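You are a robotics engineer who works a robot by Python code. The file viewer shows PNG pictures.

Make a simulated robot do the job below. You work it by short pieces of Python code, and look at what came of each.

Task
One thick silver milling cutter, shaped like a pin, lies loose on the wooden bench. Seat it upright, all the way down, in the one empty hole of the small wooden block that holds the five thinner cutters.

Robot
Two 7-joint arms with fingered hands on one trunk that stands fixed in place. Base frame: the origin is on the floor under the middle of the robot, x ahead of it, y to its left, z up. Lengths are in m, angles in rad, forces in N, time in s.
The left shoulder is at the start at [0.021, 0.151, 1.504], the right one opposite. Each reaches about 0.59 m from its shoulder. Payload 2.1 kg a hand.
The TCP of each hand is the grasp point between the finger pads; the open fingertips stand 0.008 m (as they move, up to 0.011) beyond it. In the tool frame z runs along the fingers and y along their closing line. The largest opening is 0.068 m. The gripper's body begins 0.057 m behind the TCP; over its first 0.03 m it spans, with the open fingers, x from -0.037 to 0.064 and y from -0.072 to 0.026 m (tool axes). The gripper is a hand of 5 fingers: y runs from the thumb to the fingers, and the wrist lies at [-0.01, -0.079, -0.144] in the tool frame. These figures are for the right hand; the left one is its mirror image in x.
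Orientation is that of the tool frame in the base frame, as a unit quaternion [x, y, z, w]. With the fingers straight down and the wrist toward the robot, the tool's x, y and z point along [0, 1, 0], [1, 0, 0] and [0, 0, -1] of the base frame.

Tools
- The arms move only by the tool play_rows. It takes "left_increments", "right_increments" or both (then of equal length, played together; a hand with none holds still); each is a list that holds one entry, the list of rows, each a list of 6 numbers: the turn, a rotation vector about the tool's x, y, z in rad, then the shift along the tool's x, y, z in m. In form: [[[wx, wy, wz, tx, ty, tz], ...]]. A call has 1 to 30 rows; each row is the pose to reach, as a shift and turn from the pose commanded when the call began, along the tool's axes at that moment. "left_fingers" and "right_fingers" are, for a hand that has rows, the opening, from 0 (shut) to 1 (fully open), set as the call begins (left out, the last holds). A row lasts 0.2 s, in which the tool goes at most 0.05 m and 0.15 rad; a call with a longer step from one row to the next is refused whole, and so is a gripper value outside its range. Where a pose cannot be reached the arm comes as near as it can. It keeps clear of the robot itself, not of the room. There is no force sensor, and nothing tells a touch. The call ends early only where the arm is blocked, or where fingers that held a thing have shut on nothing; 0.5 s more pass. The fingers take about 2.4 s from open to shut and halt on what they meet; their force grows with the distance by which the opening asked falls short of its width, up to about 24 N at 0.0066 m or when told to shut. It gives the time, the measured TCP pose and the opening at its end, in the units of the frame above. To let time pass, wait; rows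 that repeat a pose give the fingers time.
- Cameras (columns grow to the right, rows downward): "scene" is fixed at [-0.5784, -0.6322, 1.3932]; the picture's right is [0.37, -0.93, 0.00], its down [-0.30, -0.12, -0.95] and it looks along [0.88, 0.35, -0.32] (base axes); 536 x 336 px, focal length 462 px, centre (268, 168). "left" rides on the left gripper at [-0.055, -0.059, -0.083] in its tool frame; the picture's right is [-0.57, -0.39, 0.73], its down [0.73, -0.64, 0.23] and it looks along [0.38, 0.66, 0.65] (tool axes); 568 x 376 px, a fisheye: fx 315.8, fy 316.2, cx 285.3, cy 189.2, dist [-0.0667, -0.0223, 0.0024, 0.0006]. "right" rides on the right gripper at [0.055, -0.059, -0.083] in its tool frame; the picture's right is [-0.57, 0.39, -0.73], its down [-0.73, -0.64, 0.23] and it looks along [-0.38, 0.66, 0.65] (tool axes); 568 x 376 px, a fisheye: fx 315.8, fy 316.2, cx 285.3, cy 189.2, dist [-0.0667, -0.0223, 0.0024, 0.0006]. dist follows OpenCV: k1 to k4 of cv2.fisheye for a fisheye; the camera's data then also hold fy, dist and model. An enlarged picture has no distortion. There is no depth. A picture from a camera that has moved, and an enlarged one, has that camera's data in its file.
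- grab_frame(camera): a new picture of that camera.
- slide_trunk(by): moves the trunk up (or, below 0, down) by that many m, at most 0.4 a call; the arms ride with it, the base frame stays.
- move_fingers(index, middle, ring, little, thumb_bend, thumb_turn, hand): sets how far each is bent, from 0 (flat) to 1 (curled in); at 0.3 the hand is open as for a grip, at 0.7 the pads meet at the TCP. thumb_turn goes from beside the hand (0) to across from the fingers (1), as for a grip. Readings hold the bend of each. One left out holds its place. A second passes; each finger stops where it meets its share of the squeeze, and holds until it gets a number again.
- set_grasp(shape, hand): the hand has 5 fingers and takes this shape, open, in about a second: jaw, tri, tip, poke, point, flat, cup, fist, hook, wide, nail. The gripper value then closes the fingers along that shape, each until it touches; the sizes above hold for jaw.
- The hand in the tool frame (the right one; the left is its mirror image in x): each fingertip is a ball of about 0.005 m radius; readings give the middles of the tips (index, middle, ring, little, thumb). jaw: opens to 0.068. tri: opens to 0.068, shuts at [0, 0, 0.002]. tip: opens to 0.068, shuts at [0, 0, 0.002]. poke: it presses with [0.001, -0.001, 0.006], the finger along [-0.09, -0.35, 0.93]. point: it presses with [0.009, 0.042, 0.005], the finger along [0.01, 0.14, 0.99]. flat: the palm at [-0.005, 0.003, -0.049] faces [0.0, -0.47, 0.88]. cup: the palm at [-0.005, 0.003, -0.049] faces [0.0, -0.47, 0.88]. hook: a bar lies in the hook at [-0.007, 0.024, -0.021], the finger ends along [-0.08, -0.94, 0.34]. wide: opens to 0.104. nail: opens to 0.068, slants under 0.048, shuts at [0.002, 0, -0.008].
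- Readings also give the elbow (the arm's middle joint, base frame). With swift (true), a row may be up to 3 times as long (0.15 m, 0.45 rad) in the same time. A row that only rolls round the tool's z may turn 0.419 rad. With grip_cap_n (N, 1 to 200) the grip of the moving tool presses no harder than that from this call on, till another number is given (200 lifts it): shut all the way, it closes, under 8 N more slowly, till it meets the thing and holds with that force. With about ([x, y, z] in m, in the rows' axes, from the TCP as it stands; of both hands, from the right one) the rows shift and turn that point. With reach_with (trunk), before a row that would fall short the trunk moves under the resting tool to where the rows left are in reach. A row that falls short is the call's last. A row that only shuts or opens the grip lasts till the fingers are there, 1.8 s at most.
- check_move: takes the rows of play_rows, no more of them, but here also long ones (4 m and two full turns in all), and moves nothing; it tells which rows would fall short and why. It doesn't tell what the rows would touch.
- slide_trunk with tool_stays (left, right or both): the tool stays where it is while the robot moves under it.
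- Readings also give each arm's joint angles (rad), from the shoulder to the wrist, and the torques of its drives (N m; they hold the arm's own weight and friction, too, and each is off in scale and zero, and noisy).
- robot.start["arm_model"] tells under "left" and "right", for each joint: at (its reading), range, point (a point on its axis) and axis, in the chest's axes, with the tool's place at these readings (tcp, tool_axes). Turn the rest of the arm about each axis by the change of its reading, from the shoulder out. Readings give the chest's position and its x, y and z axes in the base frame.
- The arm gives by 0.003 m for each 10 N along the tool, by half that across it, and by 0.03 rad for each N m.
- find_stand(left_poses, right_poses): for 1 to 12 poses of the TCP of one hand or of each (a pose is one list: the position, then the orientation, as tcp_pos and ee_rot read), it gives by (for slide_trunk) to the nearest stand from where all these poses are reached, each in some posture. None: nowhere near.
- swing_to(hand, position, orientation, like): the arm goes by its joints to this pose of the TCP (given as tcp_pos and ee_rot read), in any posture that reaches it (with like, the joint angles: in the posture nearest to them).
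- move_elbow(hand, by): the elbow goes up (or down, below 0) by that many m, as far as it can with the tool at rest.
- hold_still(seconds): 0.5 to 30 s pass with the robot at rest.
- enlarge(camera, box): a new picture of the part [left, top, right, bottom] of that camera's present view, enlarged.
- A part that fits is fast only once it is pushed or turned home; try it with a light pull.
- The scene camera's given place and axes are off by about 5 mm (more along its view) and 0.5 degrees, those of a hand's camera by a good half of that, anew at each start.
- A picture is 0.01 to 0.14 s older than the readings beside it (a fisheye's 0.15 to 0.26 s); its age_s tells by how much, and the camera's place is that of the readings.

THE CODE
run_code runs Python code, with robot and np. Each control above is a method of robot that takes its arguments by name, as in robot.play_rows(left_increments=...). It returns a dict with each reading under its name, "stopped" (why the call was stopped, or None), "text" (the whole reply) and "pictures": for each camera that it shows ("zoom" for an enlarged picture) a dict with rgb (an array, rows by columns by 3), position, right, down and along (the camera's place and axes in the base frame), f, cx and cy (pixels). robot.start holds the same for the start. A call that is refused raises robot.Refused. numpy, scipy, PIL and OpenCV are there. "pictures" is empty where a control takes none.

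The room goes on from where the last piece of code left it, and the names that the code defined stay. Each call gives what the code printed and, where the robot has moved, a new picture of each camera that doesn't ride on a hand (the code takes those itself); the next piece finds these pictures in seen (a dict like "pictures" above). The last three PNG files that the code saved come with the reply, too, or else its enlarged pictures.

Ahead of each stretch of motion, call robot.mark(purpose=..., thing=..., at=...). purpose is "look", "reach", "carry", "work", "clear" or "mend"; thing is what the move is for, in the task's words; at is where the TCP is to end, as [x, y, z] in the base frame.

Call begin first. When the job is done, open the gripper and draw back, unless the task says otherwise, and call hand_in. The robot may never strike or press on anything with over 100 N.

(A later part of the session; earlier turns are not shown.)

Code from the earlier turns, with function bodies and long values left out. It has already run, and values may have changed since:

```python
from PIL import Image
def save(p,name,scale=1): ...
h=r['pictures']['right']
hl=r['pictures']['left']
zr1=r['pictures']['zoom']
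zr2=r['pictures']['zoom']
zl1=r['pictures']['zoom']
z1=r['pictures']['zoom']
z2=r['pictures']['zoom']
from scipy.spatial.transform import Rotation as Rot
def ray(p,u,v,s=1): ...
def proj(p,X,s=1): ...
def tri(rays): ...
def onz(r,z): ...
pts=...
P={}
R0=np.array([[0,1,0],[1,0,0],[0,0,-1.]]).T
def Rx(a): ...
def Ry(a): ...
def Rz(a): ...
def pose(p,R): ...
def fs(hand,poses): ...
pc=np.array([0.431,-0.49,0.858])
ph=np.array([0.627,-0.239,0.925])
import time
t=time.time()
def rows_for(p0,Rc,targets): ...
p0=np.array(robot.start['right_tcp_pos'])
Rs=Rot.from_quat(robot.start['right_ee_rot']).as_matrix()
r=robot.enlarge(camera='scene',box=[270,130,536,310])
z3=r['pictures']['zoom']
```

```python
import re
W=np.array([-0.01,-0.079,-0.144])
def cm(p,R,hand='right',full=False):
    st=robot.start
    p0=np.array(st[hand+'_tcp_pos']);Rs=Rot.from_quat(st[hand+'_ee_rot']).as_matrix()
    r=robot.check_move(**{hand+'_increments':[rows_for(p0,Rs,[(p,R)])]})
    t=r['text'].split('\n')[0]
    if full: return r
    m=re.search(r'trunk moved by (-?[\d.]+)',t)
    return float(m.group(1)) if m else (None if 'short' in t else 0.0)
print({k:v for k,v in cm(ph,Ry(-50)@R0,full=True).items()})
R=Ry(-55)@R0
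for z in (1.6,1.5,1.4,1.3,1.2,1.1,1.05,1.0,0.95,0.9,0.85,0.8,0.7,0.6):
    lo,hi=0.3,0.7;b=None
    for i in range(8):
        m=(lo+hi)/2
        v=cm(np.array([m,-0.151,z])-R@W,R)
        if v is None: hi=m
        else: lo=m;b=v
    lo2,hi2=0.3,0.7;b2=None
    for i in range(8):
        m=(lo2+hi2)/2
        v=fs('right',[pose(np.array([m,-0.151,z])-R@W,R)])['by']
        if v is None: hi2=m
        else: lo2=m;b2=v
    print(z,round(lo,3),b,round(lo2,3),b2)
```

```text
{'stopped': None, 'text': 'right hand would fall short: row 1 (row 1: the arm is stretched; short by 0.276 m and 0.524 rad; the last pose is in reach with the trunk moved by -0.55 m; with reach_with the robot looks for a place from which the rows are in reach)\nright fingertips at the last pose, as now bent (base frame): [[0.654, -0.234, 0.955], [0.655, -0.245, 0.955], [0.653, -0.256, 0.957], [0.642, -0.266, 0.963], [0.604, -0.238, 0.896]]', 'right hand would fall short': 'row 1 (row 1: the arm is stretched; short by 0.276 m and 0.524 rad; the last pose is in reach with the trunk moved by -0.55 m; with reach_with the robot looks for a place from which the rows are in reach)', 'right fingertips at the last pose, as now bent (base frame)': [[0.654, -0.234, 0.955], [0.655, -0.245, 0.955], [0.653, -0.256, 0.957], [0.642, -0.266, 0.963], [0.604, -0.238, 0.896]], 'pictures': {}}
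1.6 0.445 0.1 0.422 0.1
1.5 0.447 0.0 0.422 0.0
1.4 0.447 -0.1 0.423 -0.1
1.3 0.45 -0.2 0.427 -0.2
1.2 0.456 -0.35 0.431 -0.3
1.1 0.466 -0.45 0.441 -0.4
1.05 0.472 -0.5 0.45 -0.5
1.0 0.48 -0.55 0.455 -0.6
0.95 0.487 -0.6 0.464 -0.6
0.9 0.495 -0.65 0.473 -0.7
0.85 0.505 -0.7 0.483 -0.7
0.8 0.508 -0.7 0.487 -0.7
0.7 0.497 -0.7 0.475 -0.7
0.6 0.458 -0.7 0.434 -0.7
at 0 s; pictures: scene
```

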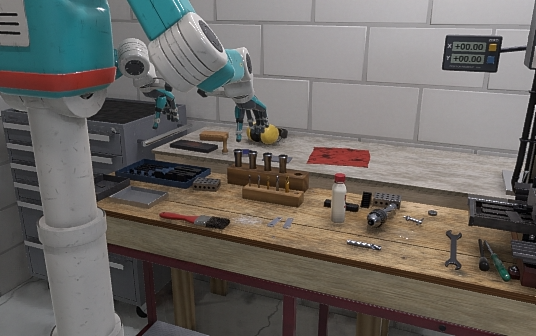

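```python
zb=0.851
for k,(u,v) in {'bottlebase':(416,422),'strip1a':(98,449),'strip1b':(145,406),'strip2a':(175,457),'strip2b':(195,409),'screw2':(114,498),'edge1':(0,508),'edge2':(600,620),'edge3':(1200,735),'chips':(30,425),'wrench1':(955,640),'wrench2':(958,480),'chuck':(595,452),'clamp1':(352,358),'clamp2':(505,383)}.items():
    print(k,onz(ray(z3,u,v,2.5),zb))
print('right cam')
for k,(u,v) in {'strip1a':(343,300),'strip1b':(393,260),'strip2a':(385,338),'strip2b':(420,281),'screw2':(325,376),'brushA':(197,241),'brushB':(238,203),'brushC':(98,52),'chipsA':(262,185),'chipsB':(325,262),'chipsC':(270,235),'edge1':(210,335),'edge2':(400,520),'edge3':(100,150)}.items():
    print(k,onz(ray(h,u,v,2),zb))
print('bottle top',tri([ray(z3,426,208,2.5),ray(h,643,313,2)]))
AM=robot.start['arm_model']['right']
def fk(q,AM=AM):
    R=np.eye(3);t=np.zeros(3);pts=[]
    for i in range(7):
        a=np.array(AM['axis'][i]);a/=np.linalg.norm(a);p=np.array(AM['point'][i])
        pts.append(R@p+t)
        Ri=Rot.from_rotvec(a*(q[i]-AM['at'][i])).as_matrix()
        t=R@(p-Ri@p)+t;R=R@Ri
    return R@np.array(AM['tcp'])+t,R@np.array(AM['tool_axes']).T,np.array(pts)
def chest(by):
    dx=0.127*by*by
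    return np.array([0.0028+dx,-0.0026,1.504+by]),Ry(np.degrees(0.0039+dx/0.3))
from scipy.optimize import least_squares
rng=np.array(AM['range'])
def ik(p,R,ch,q0,w=0.002):
    c,C=ch
    def f(q):
        t,Rt,_=fk(q)
        return np.r_[(C@t+c-p)*10,Rot.from_matrix(R.T@C@Rt).as_rotvec(),w*(q-q0)]
    s=least_squares(f,np.clip(q0,rng[:,0]+1e-3,rng[:,1]-1e-3),bounds=(rng[:,0],rng[:,1]))
    pts=fk(s.x)[2]@C.T+c
    return s.x,np.linalg.norm(s.fun[:3])/10,np.linalg.norm(s.fun[3:6]),pts
def interp(a,b,n):
    (p0,R0_),(p1,R1)=a,b
    rv=Rot.from_matrix(R1@R0_.T).as_rotvec()
    return [(np.array(p0)+(np.array(p1)-p0)*s,Rot.from_rotvec(rv*s).as_matrix()@R0_) for s in np.arange(1,n+1)/n]
q=np.array(AM['at'])
for by in np.linspace(0,-0.3,7):
    q,e1,e2,pt=ik(p0,Rs,chest(by),q)
print(q,e1,e2,pt[3])
ch=chest(-0.57)
G1=Rx(-5)@Ry(-6)@R0
RI=Rz(-70)@Rx(90)@R0
way=[(p0-[0,0,0.27],Rs),([0.431,-0.455,0.86],G1),([0.41,-0.35,0.90],Rz(40)@G1),([0.395,-0.21,0.86],Rz(80)@G1),([0.41,-0.21,0.90],Rz(-10)@R0),([0.44,-0.22,0.86],Rz(-100)@R0),([0.5,-0.23,0.98],Rz(-80)@Rx(50)@R0),([0.627,-0.24,0.96],RI),([0.627,-0.24,0.925],RI)]
for a,b in zip(way[:-1],way[1:]):
    for p,R in interp(a,b,6):
        q,e1,e2,pt=ik(p,R,ch,q)
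    print(np.array(b[0]),q,round(e1,4),round(e2,3),'elbow',pt[3],'wrist',pt[5])
```

```text
bottlebase [ 0.5671 -0.3845  0.851 ]
strip1a [ 0.4643 -0.2237  0.851 ]
strip1b [ 0.5293 -0.2284  0.851 ]
strip2a [ 0.4708 -0.2682  0.851 ]
strip2b [ 0.5363 -0.2576  0.851 ]
screw2 [ 0.4108 -0.2541  0.851 ]
edge1 [ 0.3771 -0.201   0.851 ]
edge2 [ 0.3776 -0.5216  0.851 ]
edge3 [ 0.3754 -0.7859  0.851 ]
chips [ 0.4794 -0.1749  0.851 ]
wrench1 [ 0.4217 -0.6833  0.851 ]
wrench2 [ 0.6042 -0.6823  0.851 ]
chuck [ 0.5655 -0.489   0.851 ]
clamp1 [ 0.645  -0.3248  0.851 ]
clamp2 [ 0.6423 -0.4221  0.851 ]
right cam
strip1a [ 0.4463 -0.2216  0.851 ]
strip1b [ 0.5082 -0.2256  0.851 ]
strip2a [ 0.4539 -0.2655  0.851 ]
strip2b [ 0.5167 -0.2539  0.851 ]
screw2 [ 0.3928 -0.2515  0.851 ]
brushA [ 0.3802 -0.1154  0.851 ]
brushB [ 0.426  -0.1112  0.851 ]
brushC [0.394  0.0875 0.851 ]
chipsA [ 0.4525 -0.1106  0.851 ]
chipsB [ 0.4552 -0.1904  0.851 ]
chipsC [ 0.4315 -0.1469  0.851 ]
edge1 [ 0.3446 -0.1731  0.851 ]
edge2 [ 0.3573 -0.3622  0.851 ]
edge3 [ 0.3549 -0.0046  0.851 ]
bottle top (array([ 0.5747, -0.3798,  0.9773]), array([0.0047, 0.0047]))
[-0.2037  1.3971  0.9669  2.4182  1.5557 -1.6994  0.7084] 9.092180010229391e-08 1.3094536279238863e-06 [ 0.0417 -0.3696  1.184 ]
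[ 0.431 -0.455  0.86 ] [-0.9615  2.0379  1.0066  0.6581  2.1392 -0.963  -0.6222] 0.0 0.0 elbow [ 0.1725 -0.3361  0.9734] wrist [ 0.3372 -0.4531  0.9952]
[ 0.41 -0.35  0.9 ] [-0.7944  1.9541  1.1155  1.0229  2.2354 -1.2793 -0.9505] 0.0 0.0 elbow [ 0.1509 -0.3448  0.9845] wrist [ 0.3369 -0.4088  1.0352]
[ 0.395 -0.21   0.86 ] [-0.9721  2.0613  1.1814  1.3894  2.4411 -1.2552 -1.2473] 0.0 0.0 elbow [ 0.1766 -0.3324  0.9784] wrist [ 0.3769 -0.302   0.9952]
[ 0.41 -0.21  0.9 ] [-0.5405  2.1741  0.9131  1.8321  1.5225 -1.1785  0.9837] 0.0 0.0 elbow [ 0.162  -0.3192  1.0317] wrist [ 0.3303 -0.206   1.0439]
[ 0.44 -0.22  0.86] [-1.1449  2.5656  1.4127  1.2271  1.2941 -2.0071  2.2361] 0.0049 0.088 elbow [ 0.2515 -0.2487  0.9839] wrist [ 0.4269 -0.1485  1.0056]
[ 0.5  -0.23  0.98] [-1.0286  2.3452  1.575   1.5334  0.8477 -1.5677  2.3241] 0.0 0.0 elbow [ 0.2187 -0.2891  0.9992] wrist [ 0.3714 -0.1723  1.0649]
[ 0.627 -0.24   0.96 ] [-1.1519  2.5656  1.141   0.8772  0.4962 -0.4878  3.002 ] 0.0101 0.134 elbow [ 0.2526 -0.2504  0.9759] wrist [ 0.4542 -0.2253  0.9735]
[ 0.627 -0.24   0.925] [-1.1519  2.5656  1.0323  0.8985  0.5803 -0.4571  3.002 ] 0.0132 0.217 elbow [ 0.2526 -0.2515  0.9734] wrist [ 0.4537 -0.2284  0.9552]
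at 0 s; pictures: none, as the robot has not moved
```

```python
from PIL import ImageDraw
def tips(st,hand='right'):
    return np.array(st[hand+'_tcp_pos'])+np.array(st[hand+'_fingertips'])@Rot.from_quat(st[hand+'_ee_rot']).as_matrix().T
def overlay(p,name,s,Xs,rad=0.005,col='red'):
    im=Image.fromarray(p['rgb']);im=im.resize((int(im.width*s),int(im.height*s)),Image.LANCZOS);d=ImageDraw.Draw(im)
    for X in Xs:
        u,v=proj(p,X,s);r=rad*p['f']*s/((X-p['position'])@p['along'])
        d.ellipse([u-r,v-r,u+r,v+r],outline=col)
    im.save(name)
sc=robot.start['pictures']['scene']
st0=robot.start
zz={}
for hand in ('right','left'):
    T=tips(st0,hand);c=proj(sc,st0[hand+'_tcp_pos'])
    z=robot.enlarge(camera='scene',box=[int(c[0]-40),int(c[1]-38),int(c[0]+40),int(c[1]+12)])['pictures']['zoom'];zz[hand]=z
    overlay(z,hand+'.png',2.5,T); print([proj(z,X,2.5) for X in T])
overlay(h,'h.png',2,tips(st0))
```

```text
[array([781.6899, 601.478 ]), array([867.221, 613.706]), array([951.531 , 594.4988]), array([1020.2892,  511.2846]), array([533.8601, 733.9728])]
[array([865.8364, 603.7969]), array([806.2622, 607.2736]), array([732.9356, 579.1117]), array([647.1426, 494.5816]), array([499.2536, 723.6612])]
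at 0 s; pictures: right.png, left.png, h.png
```

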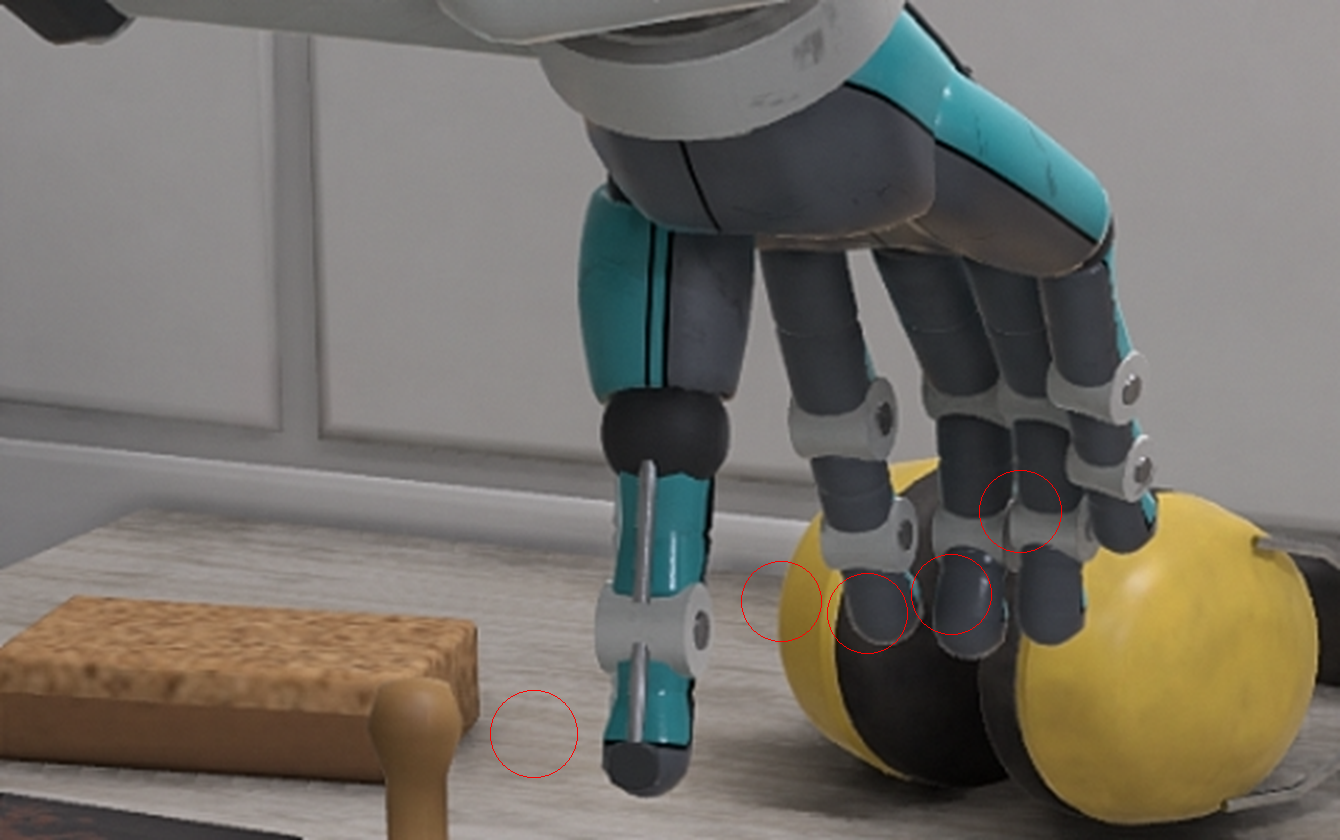

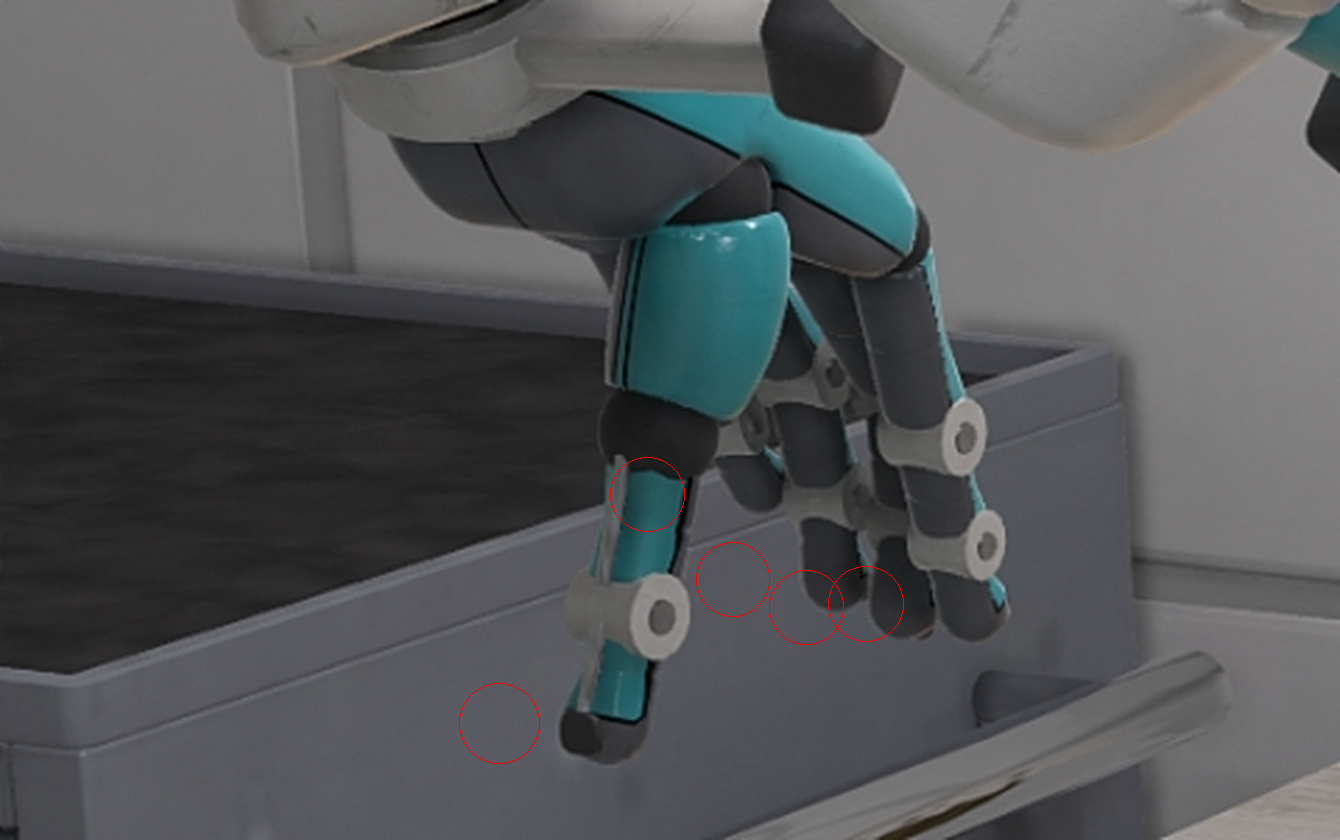

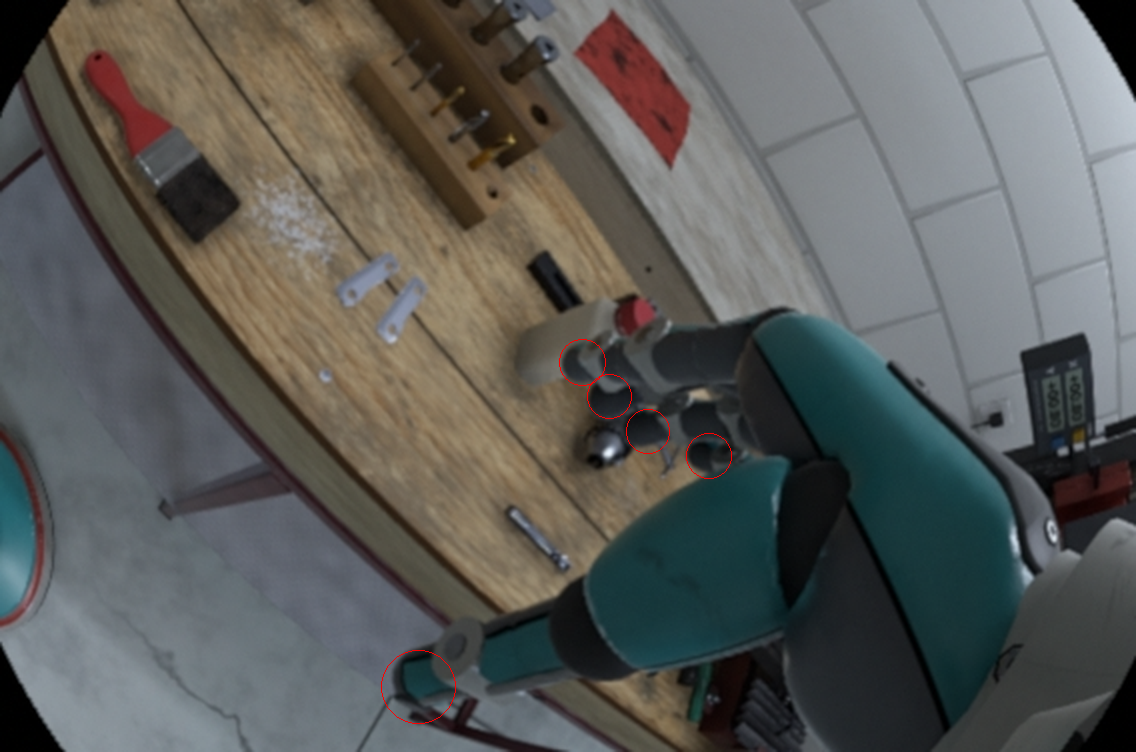

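```python
def tag(p,cam,view): p['cam']=cam;p['view']=view;return p
for p in (z1,z2,z3,sc,zz['right'],zz['left']): tag(p,'scene','s')
for p in (zr1,zr2,h): tag(p,'right','r0')
for p in (zl1,hl): tag(p,'left','l0')
known=[]
for hand,uv in (('right',[(880,610),(970,624),(1053,610),(1123,520),(646,754)]),('left',[(972,607),(902,608),(835,577),(752,482),(604,724)])):
    for X,(u,v) in zip(tips(st0,hand),uv): known.append((X,(zz[hand],u,v,2.5),0.001))
for X,(u,v) in zip(tips(st0)[[0,1,2,4]],[(582,364),(609,399),(644,426),(424,681)]): known.append((X,(h,u,v,2),0.001))
for X,(u,v) in zip(tips(st0,'left')[[0,1,2,4]],[(532,358),(508,394),(473,423),(690,685)]): known.append((X,(hl,u,v,2),0.001))
pts['screw2']=[(z3,114,498,2.5),(h,325,376,2),(hl,984,164,2)]
onbench={'screw':0,'screw2':0,'speck':0,'speck2':0,'dot':0,'FRbot':0.0005,'FLbot':0.0005,'shankend':0.006,'fluteend':0.006}
sig={'fluteend':4,'chuck':3,'goldtip':3,'FRtop':2,'FRbot':2,'BRtop':2,'FLtop':2,'FLbot':2}
CAL={};VIEW={}
def corr(p,cal=None,view=None):
    cal=CAL if cal is None else cal; view=VIEW if view is None else view
    d=cal[p['cam']]+view.get(p['view'],np.zeros(6))
    A=np.array([p['right'],p['down'],p['along']]).T
    B=A@Rot.from_rotvec(d[3:]).as_matrix()
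    o=dict(p);o['position']=p['position']+A@d[:3];o['right'],o['down'],o['along']=B.T
    return o
def BA(verbose=True):
    global CAL,VIEW,zb,BAs
    names=list(pts);cams=['scene','right','left']
    views=sorted({a[0]['view'] for v in pts.values() for a in v}-{'s'})
    X0=[P[k] if k in P else tri([ray(*a) for a in pts[k]])[0] for k in names]
    nv=len(views)
    x0=np.r_[np.zeros(18+6*nv),0.851,np.ravel(X0)]
    def un(x): return {c:x[6*i:6*i+6] for i,c in enumerate(cams)},{c:x[18+6*i:24+6*i] for i,c in enumerate(views)},x[18+6*nv],dict(zip(names,x[19+6*nv:].reshape(-1,3)))
    def f(x,show=False):
        cal,view,z,X=un(x);res=[];cache={}
        def C(p):
            if id(p) not in cache: cache[id(p)]=corr(p,cal,view)
            return cache[id(p)]
        res+=list(cal['scene']/[.005,.005,.009,.008,.008,.008])
        for c in cams[1:]: res+=list(cal[c]/[.002,.002,.003,.005,.005,.005])
        for c in views: res+=list(view[c]/[.0004,.0004,.0004,.0015,.0015,.0015])
        for k in names:
            rr=[]
            for p,u,v,s in pts[k]:
                e=(proj(C(p),X[k],s)-[u,v])/s;rr.append(e);res+=list(e/(0.7*sig.get(k,1)))
            if k in onbench: res.append((X[k][2]-z-onbench[k])/0.0005)
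            if show: print(k,X[k],np.round(np.ravel(rr),1))
        for Xk,(p,u,v,s),sg in known:
            o,d=ray(C(p),u,v,s);e=np.cross(Xk-o,d);res+=list(e/sg)
        return np.array(res)
    s=least_squares(f,x0,x_scale=0.001);BAs=s
    CAL,VIEW,zb,X=un(s.x);P.update(X)
    sd=np.sqrt(np.diag(np.linalg.inv(s.jac.T@s.jac)))
    if verbose: f(s.x,True)
    print('cal',CAL,'\nviews',VIEW,'\nzb',zb,'+-',sd[18+6*nv],'cost',s.cost,'n',len(s.fun)-len(x0),'sd hole',un(sd)[3]['hole'])
BA()
print(np.linalg.norm(P['shankend']-P['fluteend']))
rs=np.random.RandomState(0)
def scan(p,R,by,n=25):
    out=[]
    for i in range(n):
        q,e1,e2,pt=ik(np.array(p),R,chest(by),rs.uniform(rng[:,0],rng[:,1]),w=0.0005)
        if e1<0.0005 and e2<0.005: out.append(np.r_[q,pt[3]])
    out=np.array(sorted(out,key=lambda a:a[2]))
    print(np.round(out,2))
print('insert');scan([0.625,-0.238,0.93],RI,-0.58)
print('grasp1');scan([0.43,-0.452,0.86],G1,-0.58)
```

```text
hole [ 0.6083 -0.2348  0.8942] [-0.1  0.2  0.1 -0.5  0.2 -0.2]
bighole [ 0.7135 -0.2042  0.9145] [-0.1 -0.   0.5 -0.1  0.2  0.3]
screw [ 0.7284 -0.2499  0.8598] [-0.6  0.1  0.7  0.4 -0.1  0.1]
FRtop [ 0.5863 -0.2491  0.8929] [ 0.2 -0.4 -0.   0.5 -0.2  0.4]
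FRbot [ 0.5861 -0.2491  0.8606] [ 0.1  0.7 -0.5 -0.4 -0.2 -0.5]
BRtop [ 0.6314 -0.249   0.893 ] [-0.8  0.3  0.7  1.5 -1.1  0.2]
FLtop [ 0.5858 -0.0714  0.8931] [ 0.3  0.2 -1.3  0.  -0.6 -1.4]
FLbot [ 0.5877 -0.0705  0.8605] [ 0.7  0.  -0.4 -0.6  0.4 -0.1]
goldtip [ 0.6093 -0.2053  0.9437] [ 0.6  0.1 -0.2 -1.5  1.1 -0.2]
shankend [ 0.4242 -0.4286  0.8656] [ 0.1 -0.5 -0.1  0.1]
fluteend [ 0.4238 -0.5091  0.8661] [-0.5  2.5  0.8 -0.7]
speck [ 0.5405 -0.531   0.8609] [ 1.7 -1.3 -2.2 -0.1]
speck2 [ 0.4395 -0.5319  0.8594] [-0.8  0.4  0.9  0.1]
dot [ 0.3952 -0.4547  0.8598] [-0.9  0.6  0.8  0.1]
chuck [ 0.5113 -0.4682  0.887 ] [-0.8  1.   1.  -0.1]
screw2 [ 0.3894 -0.2492  0.8602] [ 0.3  0.6  0.3 -0.4  0.   0.5]
cal {'scene': array([-0.0056, -0.0045,  0.0004, -0.0031, -0.0072, -0.0076]), 'right': array([ 0.0008,  0.0003, -0.001 ,  0.001 , -0.0013,  0.0055]), 'left': array([ 0.003 , -0.0008,  0.0015, -0.0018,  0.0027,  0.0031])} 
views {'l0': array([ 0.0001, -0.    ,  0.    , -0.0002,  0.0002,  0.0003]), 'r0': array([ 0.    ,  0.    , -0.    ,  0.0001, -0.0001,  0.0005])} 
zb 0.8599858305110518 +- 0.0016757763663587636 cost 33.53626086989042 n 98 sd hole [0.0027 0.0011 0.0016]
0.08045367583310623
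insert
[[ 2.05  0.39 -2.57  0.84  0.21 -0.54 -2.43  0.27 -0.22  0.97]
 [ 1.79  0.55 -1.77  0.84  0.04 -0.58 -3.    0.26 -0.24  0.93]
 [ 1.79  0.55 -1.77  0.84  0.04 -0.58 -3.    0.26 -0.24  0.93]
 [ 1.79  0.55 -1.77  0.84  0.04 -0.58 -3.    0.26 -0.24  0.93]
 [ 1.53  0.52 -1.1   0.84 -0.11 -0.57  2.83  0.26 -0.24  0.9 ]
 [ 1.33  0.31 -0.35  0.84 -0.27 -0.51  2.26  0.27 -0.21  0.87]
 [ 1.31  0.24 -0.17  0.84  2.84  0.49 -1.05  0.27 -0.2   0.86]
 [ 1.32  0.04  0.3   0.84 -0.34 -0.42  1.63  0.27 -0.17  0.86]
 [ 1.33  0.01  0.38  0.84  2.8   0.4  -1.6   0.27 -0.16  0.86]
 [ 1.34 -0.    0.41  0.84 -0.34 -0.4   1.51  0.27 -0.16  0.86]
 [ 1.37 -0.05  0.54  0.84  2.81  0.38 -1.78  0.28 -0.15  0.87]
 [ 1.7  -0.25  1.55  0.84  0.   -0.29  0.02  0.28 -0.12  0.92]
 [ 1.72 -0.25  1.59  0.84  0.02 -0.29 -0.04  0.28 -0.12  0.92]
 [ 2.05 -0.06  2.57  0.84  0.34 -0.38 -1.32  0.28 -0.15  0.97]]
grasp1
[[ 2.13  1.14 -1.89  0.7  -1.22  1.04  2.59  0.17 -0.34  0.96]
 [-0.85  2.57 -0.87  0.7   1.16  1.02  1.86  0.22 -0.29  1.  ]
 [-0.85  2.57 -0.87  0.7   1.16  1.02  1.86  0.22 -0.29  1.  ]
 [-0.68  2.35 -0.25  0.7  -2.86 -0.84 -1.03  0.19 -0.31  1.01]
 [ 1.48  0.94 -0.18  0.7   0.82 -1.43 -0.63  0.2  -0.32  0.92]
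 [-0.66  2.3  -0.1   0.7   0.07  0.83  2.19  0.18 -0.32  1.  ]
 [-0.67  2.21  0.17  0.7   2.86 -0.84 -0.81  0.18 -0.32  1.  ]
 [-0.7   2.15  0.36  0.7   2.64 -0.86 -0.73  0.17 -0.33  0.99]
 [ 1.56  0.67  0.57  0.7   0.04 -1.56 -0.9   0.23 -0.3   0.92]
 [-0.8   2.06  0.74  0.7   2.28 -0.93 -0.62  0.17 -0.34  0.98]
 [ 1.65  0.58  0.84  0.7   2.86  1.54  2.11  0.24 -0.29  0.93]
 [ 1.67  0.57  0.9   0.7   2.79  1.54  2.09  0.24 -0.29  0.93]
 [-1.15  1.99  1.54  0.7   1.75 -1.1  -0.53  0.17 -0.34  0.95]
 [ 2.03  0.48  1.68  0.7   1.89  1.29  1.85  0.24 -0.27  0.98]
 [ 2.14  0.5   1.91  0.7  -1.53 -1.18 -1.32  0.23 -0.28  0.99]
 [ 2.26  0.56  2.19  0.7   1.27  1.05  1.84  0.22 -0.28  1.  ]
 [ 2.39  0.66  2.54  0.7   0.79  0.92  1.94  0.2  -0.3   1.01]]
at 0 s; pictures: none, as the robot has not moved
```

```python
cmd=[p0.copy(),Rs.copy()]
def meas(r): return np.array(r['right_tcp_pos']),Rot.from_quat(r['right_ee_rot']).as_matrix()
def rep(r):
    global last
    last=r
    p,R=meas(r)
    print('stopped',r['stopped'],'t',r['clock'],'tcp',p,'err',p-cmd[0],'roterr',Rot.from_matrix(R@cmd[1].T).as_rotvec(),'w',r['right_width'])
    print(' q',r['right_joint angles'],'elbow',r['right_elbow'],'chest',r['chest position'],r['chest axes'][2],'left',r['left_tcp_pos'])
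    print(' tips',r['right_fingertips'],'bend',r['right_bend'],'tau',r['right_joint torques'])
def smooth(ways,n,ease=True):
    # one flowing path through the way poses (Bezier: inner poses are control points)
    ways=[(np.array(cmd[0]),cmd[1])]+[(np.array(p,float),R) for p,R in ways]
    out=[]
    for s in np.arange(1,n+1)/n:
        if ease: s=0.35*s+0.65*(0.5-0.5*np.cos(np.pi*s))
        L=ways
        while len(L)>1:
            L=[(a[0]+(b[0]-a[0])*s,Rot.from_rotvec(Rot.from_matrix(b[1]@a[1].T).as_rotvec()*s).as_matrix()@a[1]) for a,b in zip(L[:-1],L[1:])]
        out.append(L[0])
    return out
def steps(T):
    L=[tuple(cmd)]+T
    return max(np.linalg.norm(b[0]-a[0]) for a,b in zip(L[:-1],L[1:])),max(Rot.from_matrix(b[1]@a[1].T).magnitude() for a,b in zip(L[:-1],L[1:]))
def check(T):
    print(steps(T));t=robot.check_move(right_increments=[rows_for(cmd[0],cmd[1],T)])['text'];print(t);return 'fall short' not in t
def play(T,fingers=None,**kw):
    if fingers is not None: kw['right_fingers']=fingers
    r=robot.play_rows(right_increments=[rows_for(cmd[0],cmd[1],T)],**kw)
    cmd[0],cmd[1]=np.array(T[-1][0]),T[-1][1]
    rep(r);return r
robot.mark(purpose='reach',thing='thick silver milling cutter',at=[0.424,-0.452,0.869])
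r=robot.slide_trunk(by=-0.22);print(r['text'])
cmd=list(meas(r))
r=robot.set_grasp(shape='tri',hand='right');rep(r)
h1=tag(robot.grab_frame(camera='right')['pictures']['right'],'right','r1');save(h1,'h.png',2)
G1=Rx(-4)@Ry(-6)@R0
T=smooth([([0.375,-0.41,0.945],G1)],8);check(T)
```

```text
clock: 3.1
left_tcp_pos: [0.2491, -0.0475, 0.9452]
left_ee_rot: [0.707, 0.707, 0.0, -0.001]
left_width: 0.0677
left_shape: jaw
left_bend: [0.3, 0.3, 0.3, 0.3, 0.3, 0.97]
left_fingertips: [[-0.004, 0.0384, 0.0012], [0.0063, 0.0396, 0.0028], [0.0175, 0.0393, -0.0002], [0.0286, 0.0369, -0.0114], [0.0, -0.0385, 0.0009]]
left_joint angles: [0.11, 0.012, -0.986, 1.77, -0.459, -1.44, 0.972]
left_joint torques: [1.43, -1.57, 0.35, 1.71, -0.19, 0.19, 0.07]
left_elbow: [0.0602, 0.1301, 1.0681]
right_tcp_pos: [0.2406, -0.248, 0.9399]
right_ee_rot: [0.707, 0.707, 0.0, -0.002]
right_width: 0.0675
right_shape: jaw
right_bend: [0.3, 0.3, 0.3, 0.3, 0.3, 0.97]
right_fingertips: [[0.0042, 0.038, 0.0026], [-0.0069, 0.0392, 0.0034], [-0.0186, 0.0385, -0.0003], [-0.0284, 0.0371, -0.012], [0.001, -0.0393, 0.0004]]
right_joint angles: [-0.503, 0.674, 0.082, 2.053, 0.431, -0.853, 0.314]
right_joint torques: [1.04, 2.12, 1.25, 1.6, -0.1, 0.27, -0.05]
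right_elbow: [-0.0389, -0.2893, 1.1216]
trunk travel left (down, up): [-0.523, 0.381]
chest position: [0.0081, -0.0025, 1.2842]
chest axes: [[0.9996, 0.0001, -0.029], [0.0, 1.0, 0.0018], [0.029, -0.0018, 0.9996]]
stopped None t 4.0 tcp [ 0.2412 -0.2476  0.9418] err [0.0006 0.0004 0.0019] roterr [ 0.     -0.      0.0014] w 0.0645
 q [-0.499, 0.675, 0.08, 2.053, 0.433, -0.855, 0.314] elbow [-0.0376, -0.2901, 1.124] chest [0.0081, -0.0024, 1.2842] [0.029, -0.0017, 0.9996] left [0.2491, -0.0474, 0.9447]
 tips [[0.006, 0.0378, 0.002], [-0.0058, 0.0395, 0.0032], [-0.0169, -0.0047, -0.0347], [-0.0241, -0.0058, -0.0357], [0.001, -0.0393, 0.0004]] bend [0.31, 0.3, 0.93, 0.92, 0.33, 0.97] tau [0.71, 2.44, 1.37, 1.66, -0.02, 0.23, 0.0]
(np.float64(0.03539893685209225), 0.021816076545363373)
every row is in reach
right fingertips at the last pose, as now bent (base frame): [[0.412, -0.403, 0.949], [0.413, -0.415, 0.949], [0.365, -0.424, 0.983], [0.364, -0.43, 0.985], [0.335, -0.41, 0.942]]
at 4 s; pictures: scene, h.png
```

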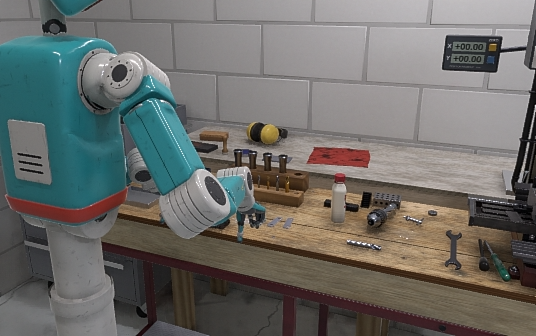

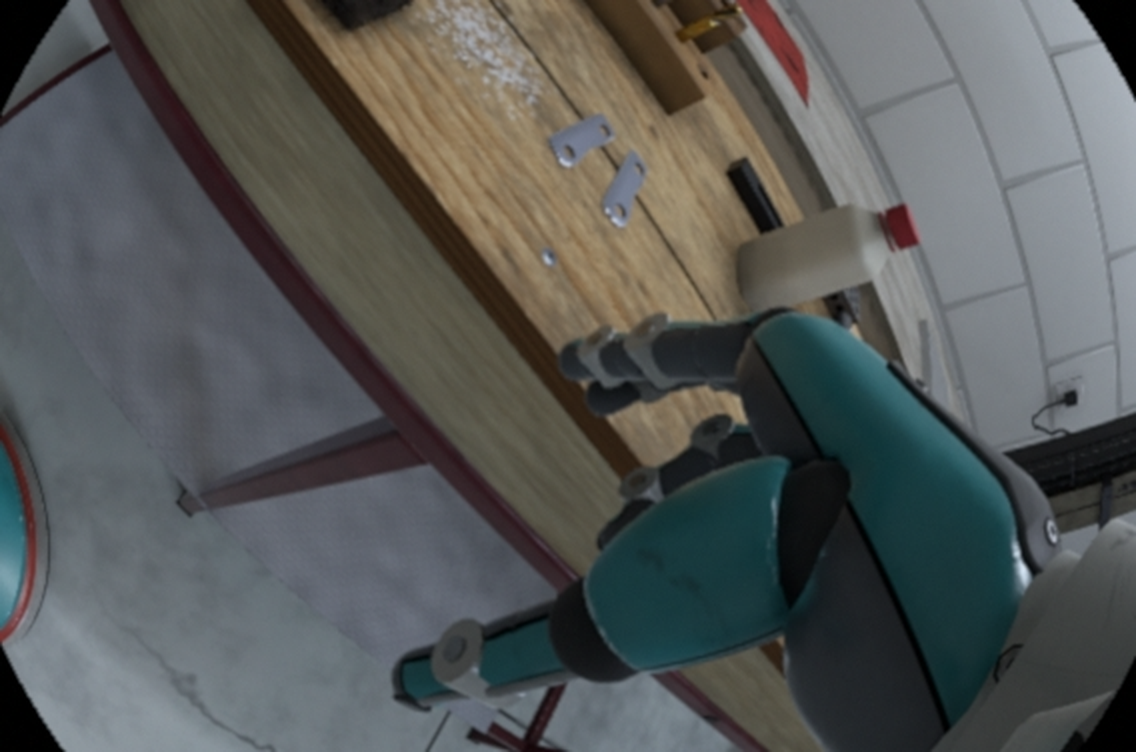

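```python
def zoom(cam,X,half,view,name=None,s=2):
    full=robot.grab_frame(camera=cam)['pictures'][cam];tag(full,cam,view)
    c=proj(corr(full),X);H,Wd=full['rgb'].shape[:2]
    hx,hy=(half,half*336/536) if cam=='scene' else (half,half)
    box=[int(max(0,c[0]-hx)),int(max(0,c[1]-hy)),int(min(Wd,c[0]+hx)),int(min(H,c[1]+hy))]
    z=tag(robot.enlarge(camera=cam,box=box)['pictures']['zoom'],cam,view)
    if name: save(z,name,s)
    return z
za=zoom('right',P['hole'],45,'r1','za.png')
zb2=zoom('right',[0.44,-0.245,0.86],50,'r1','zb.png')
r=play(T,fingers=0.42)
r=robot.slide_trunk(by=-0.28,tool_stays='right');rep(r)
h2=tag(robot.grab_frame(camera='right')['pictures']['right'],'right','r2');save(h2,'h.png',2)
```

```text
stopped None t 6.3 tcp [ 0.3763 -0.4113  0.9469] err [ 0.0013 -0.0013  0.0019] roterr [ 0.0005  0.0042 -0.0009] w 0.0271
 q [0.536, 0.785, -0.222, 0.651, 1.339, -0.639, -0.85] elbow [0.1221, -0.3029, 1.1573] chest [0.0099, -0.0021, 1.2844] [0.0301, -0.0022, 0.9995] left [0.2496, -0.0471, 0.9446]
 tips [[0.0057, 0.0191, 0.0036], [-0.0062, 0.0192, 0.0025], [-0.016, -0.0051, -0.036], [-0.024, -0.0057, -0.0399], [-0.0004, -0.019, 0.0018]] bend [0.53, 0.54, 0.95, 0.96, 0.55, 1.0] tau [3.7, 4.07, 1.02, 1.62, 0.02, 0.22, 0.04]
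stopped None t 11.0 tcp [ 0.3754 -0.4101  0.9479] err [ 0.0004 -0.0001  0.0029] roterr [-0.0037 -0.0029 -0.0009] w 0.0271
 q [0.937, 1.312, -0.157, 1.412, 1.276, -1.412, -0.159] elbow [0.1114, -0.3631, 0.9806] chest [0.0343, -0.0025, 1.0041] [0.143, -0.0024, 0.9897] left [0.2484, -0.0473, 0.664]
 tips [[0.0057, 0.0191, 0.0036], [-0.0062, 0.0192, 0.0025], [-0.016, -0.0051, -0.036], [-0.024, -0.0057, -0.0399], [-0.0004, -0.019, 0.0018]] bend [0.53, 0.54, 0.95, 0.96, 0.55, 1.0] tau [2.95, 3.81, 2.09, 0.79, 0.02, 0.29, 0.01]
at 11 s; pictures: scene, za.png, zb.png, h.png
```

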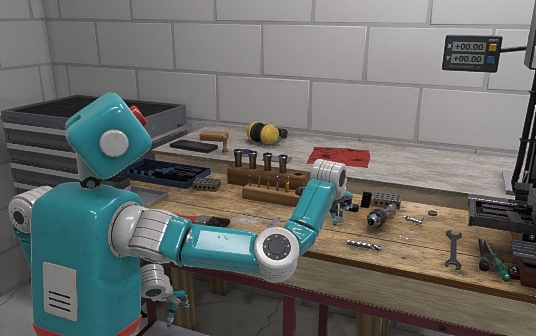

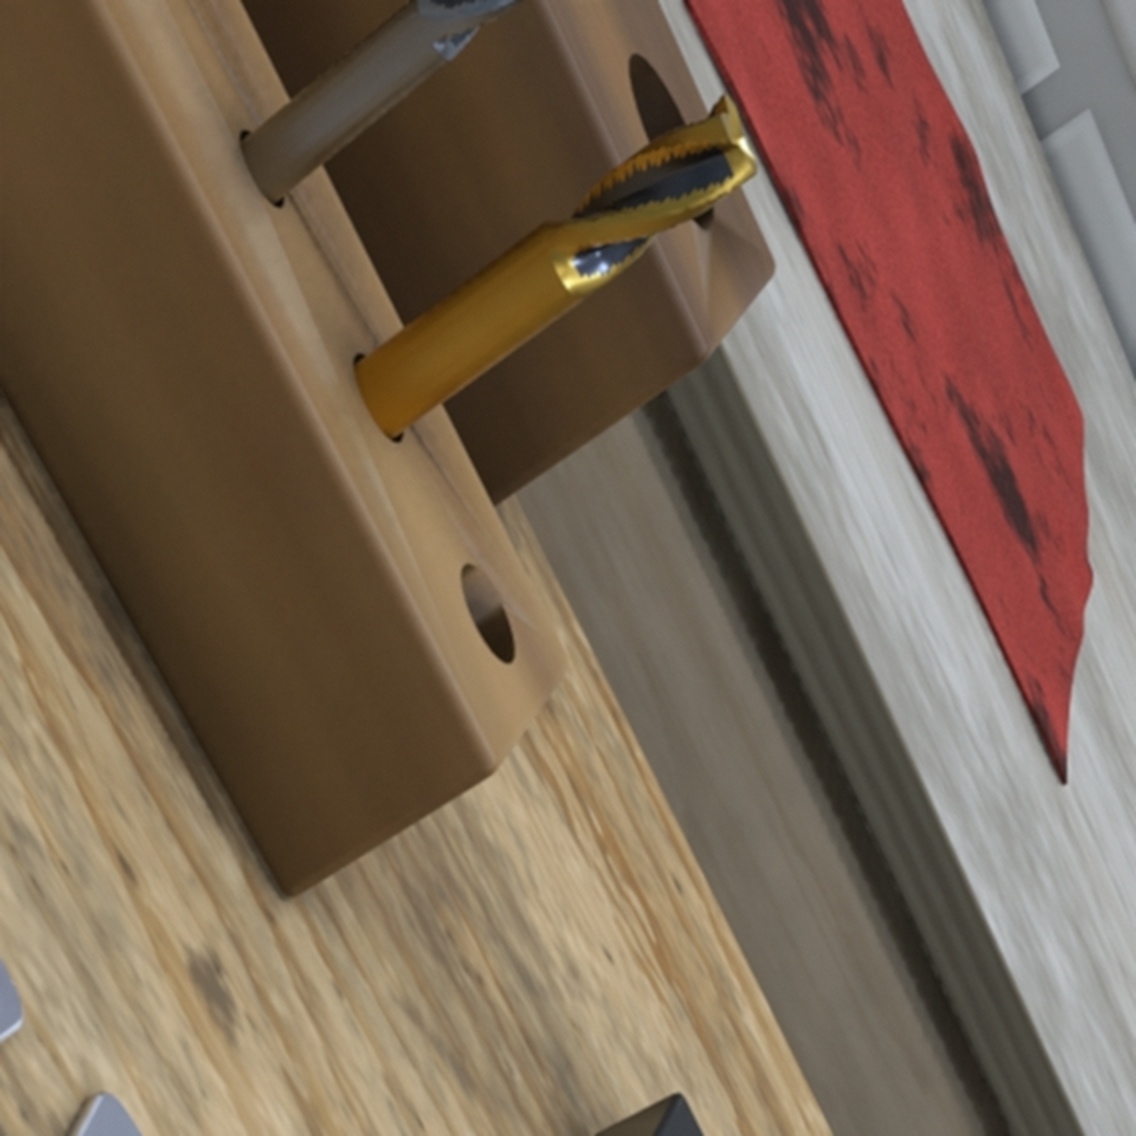

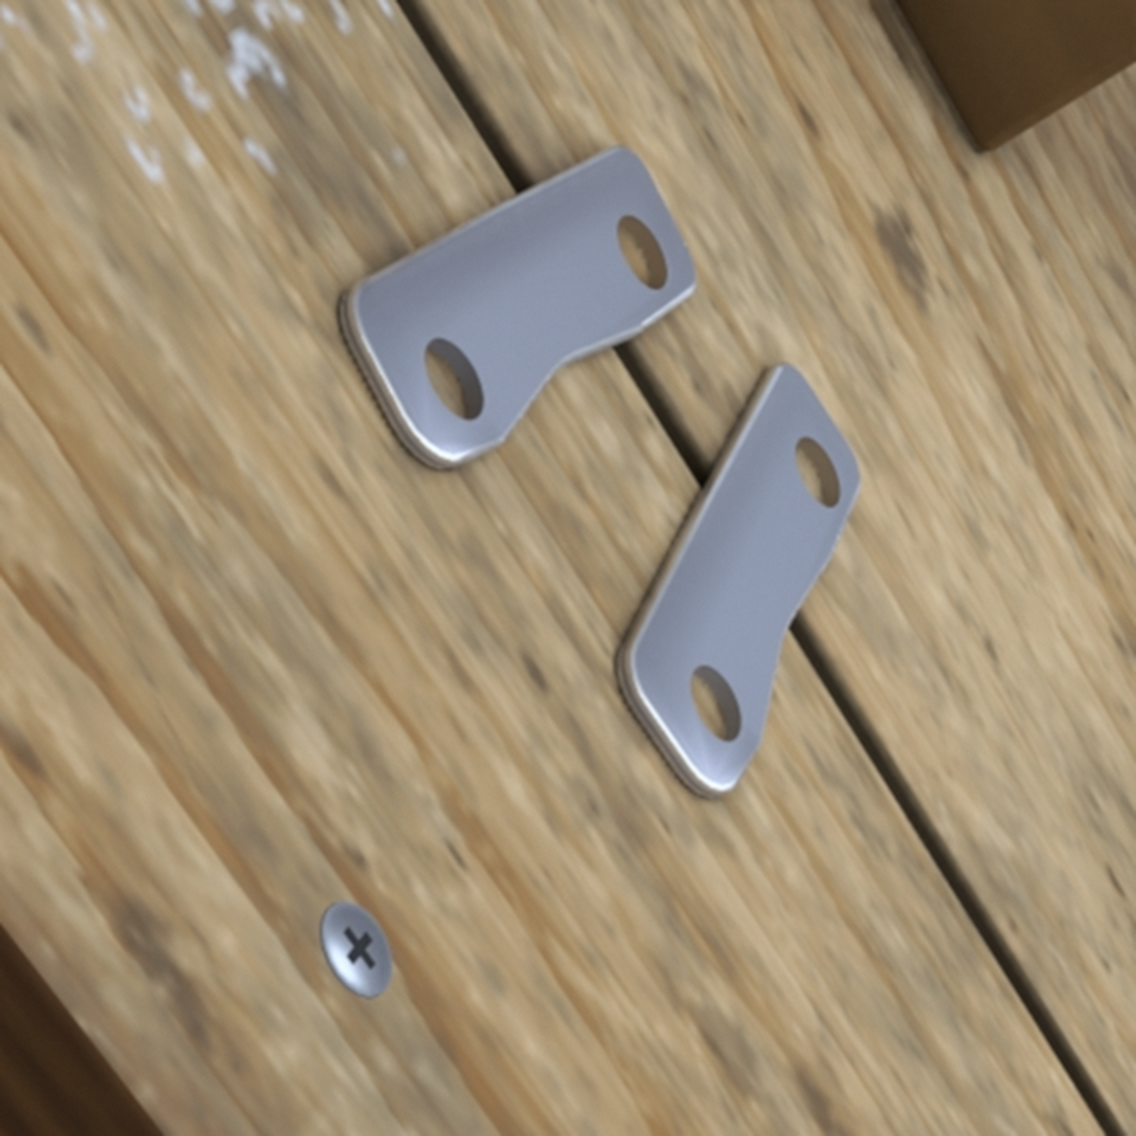

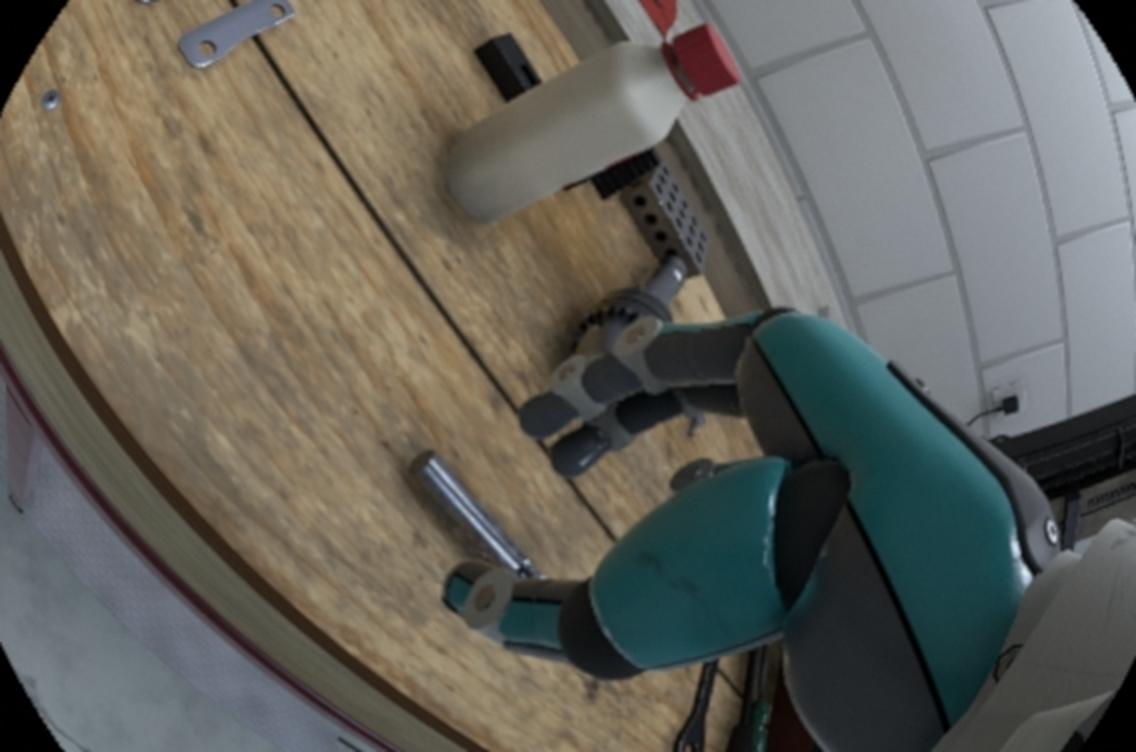

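```python
st2=last
zc=zoom('right',[0.42,-0.455,0.866],48,'r2','zc.png')
zd=zoom('right',P['screw2'],35,'r2','zd.png')
ze=zoom('scene',[0.42,-0.40,0.90],48,'s');overlay(corr(ze),'ze.png',2.5,tips(last))
print([proj(corr(zc),P[k],2) for k in ('shankend','dot','fluteend','speck2')],proj(corr(zd),P['screw2'],2),proj(corr(za),P['hole'],2),proj(corr(zb2),P['screw2'],2))
```

```text
[array([386.6169, 192.2299]), array([355.2503, 858.9515]), array([1082.8557,  975.6692]), array([1235.5427,  976.8673])] [433.4895 904.5602] [505.5456 596.8497] [372.7776 923.5912]
at 11 s; pictures: zc.png, zd.png, ze.png
```

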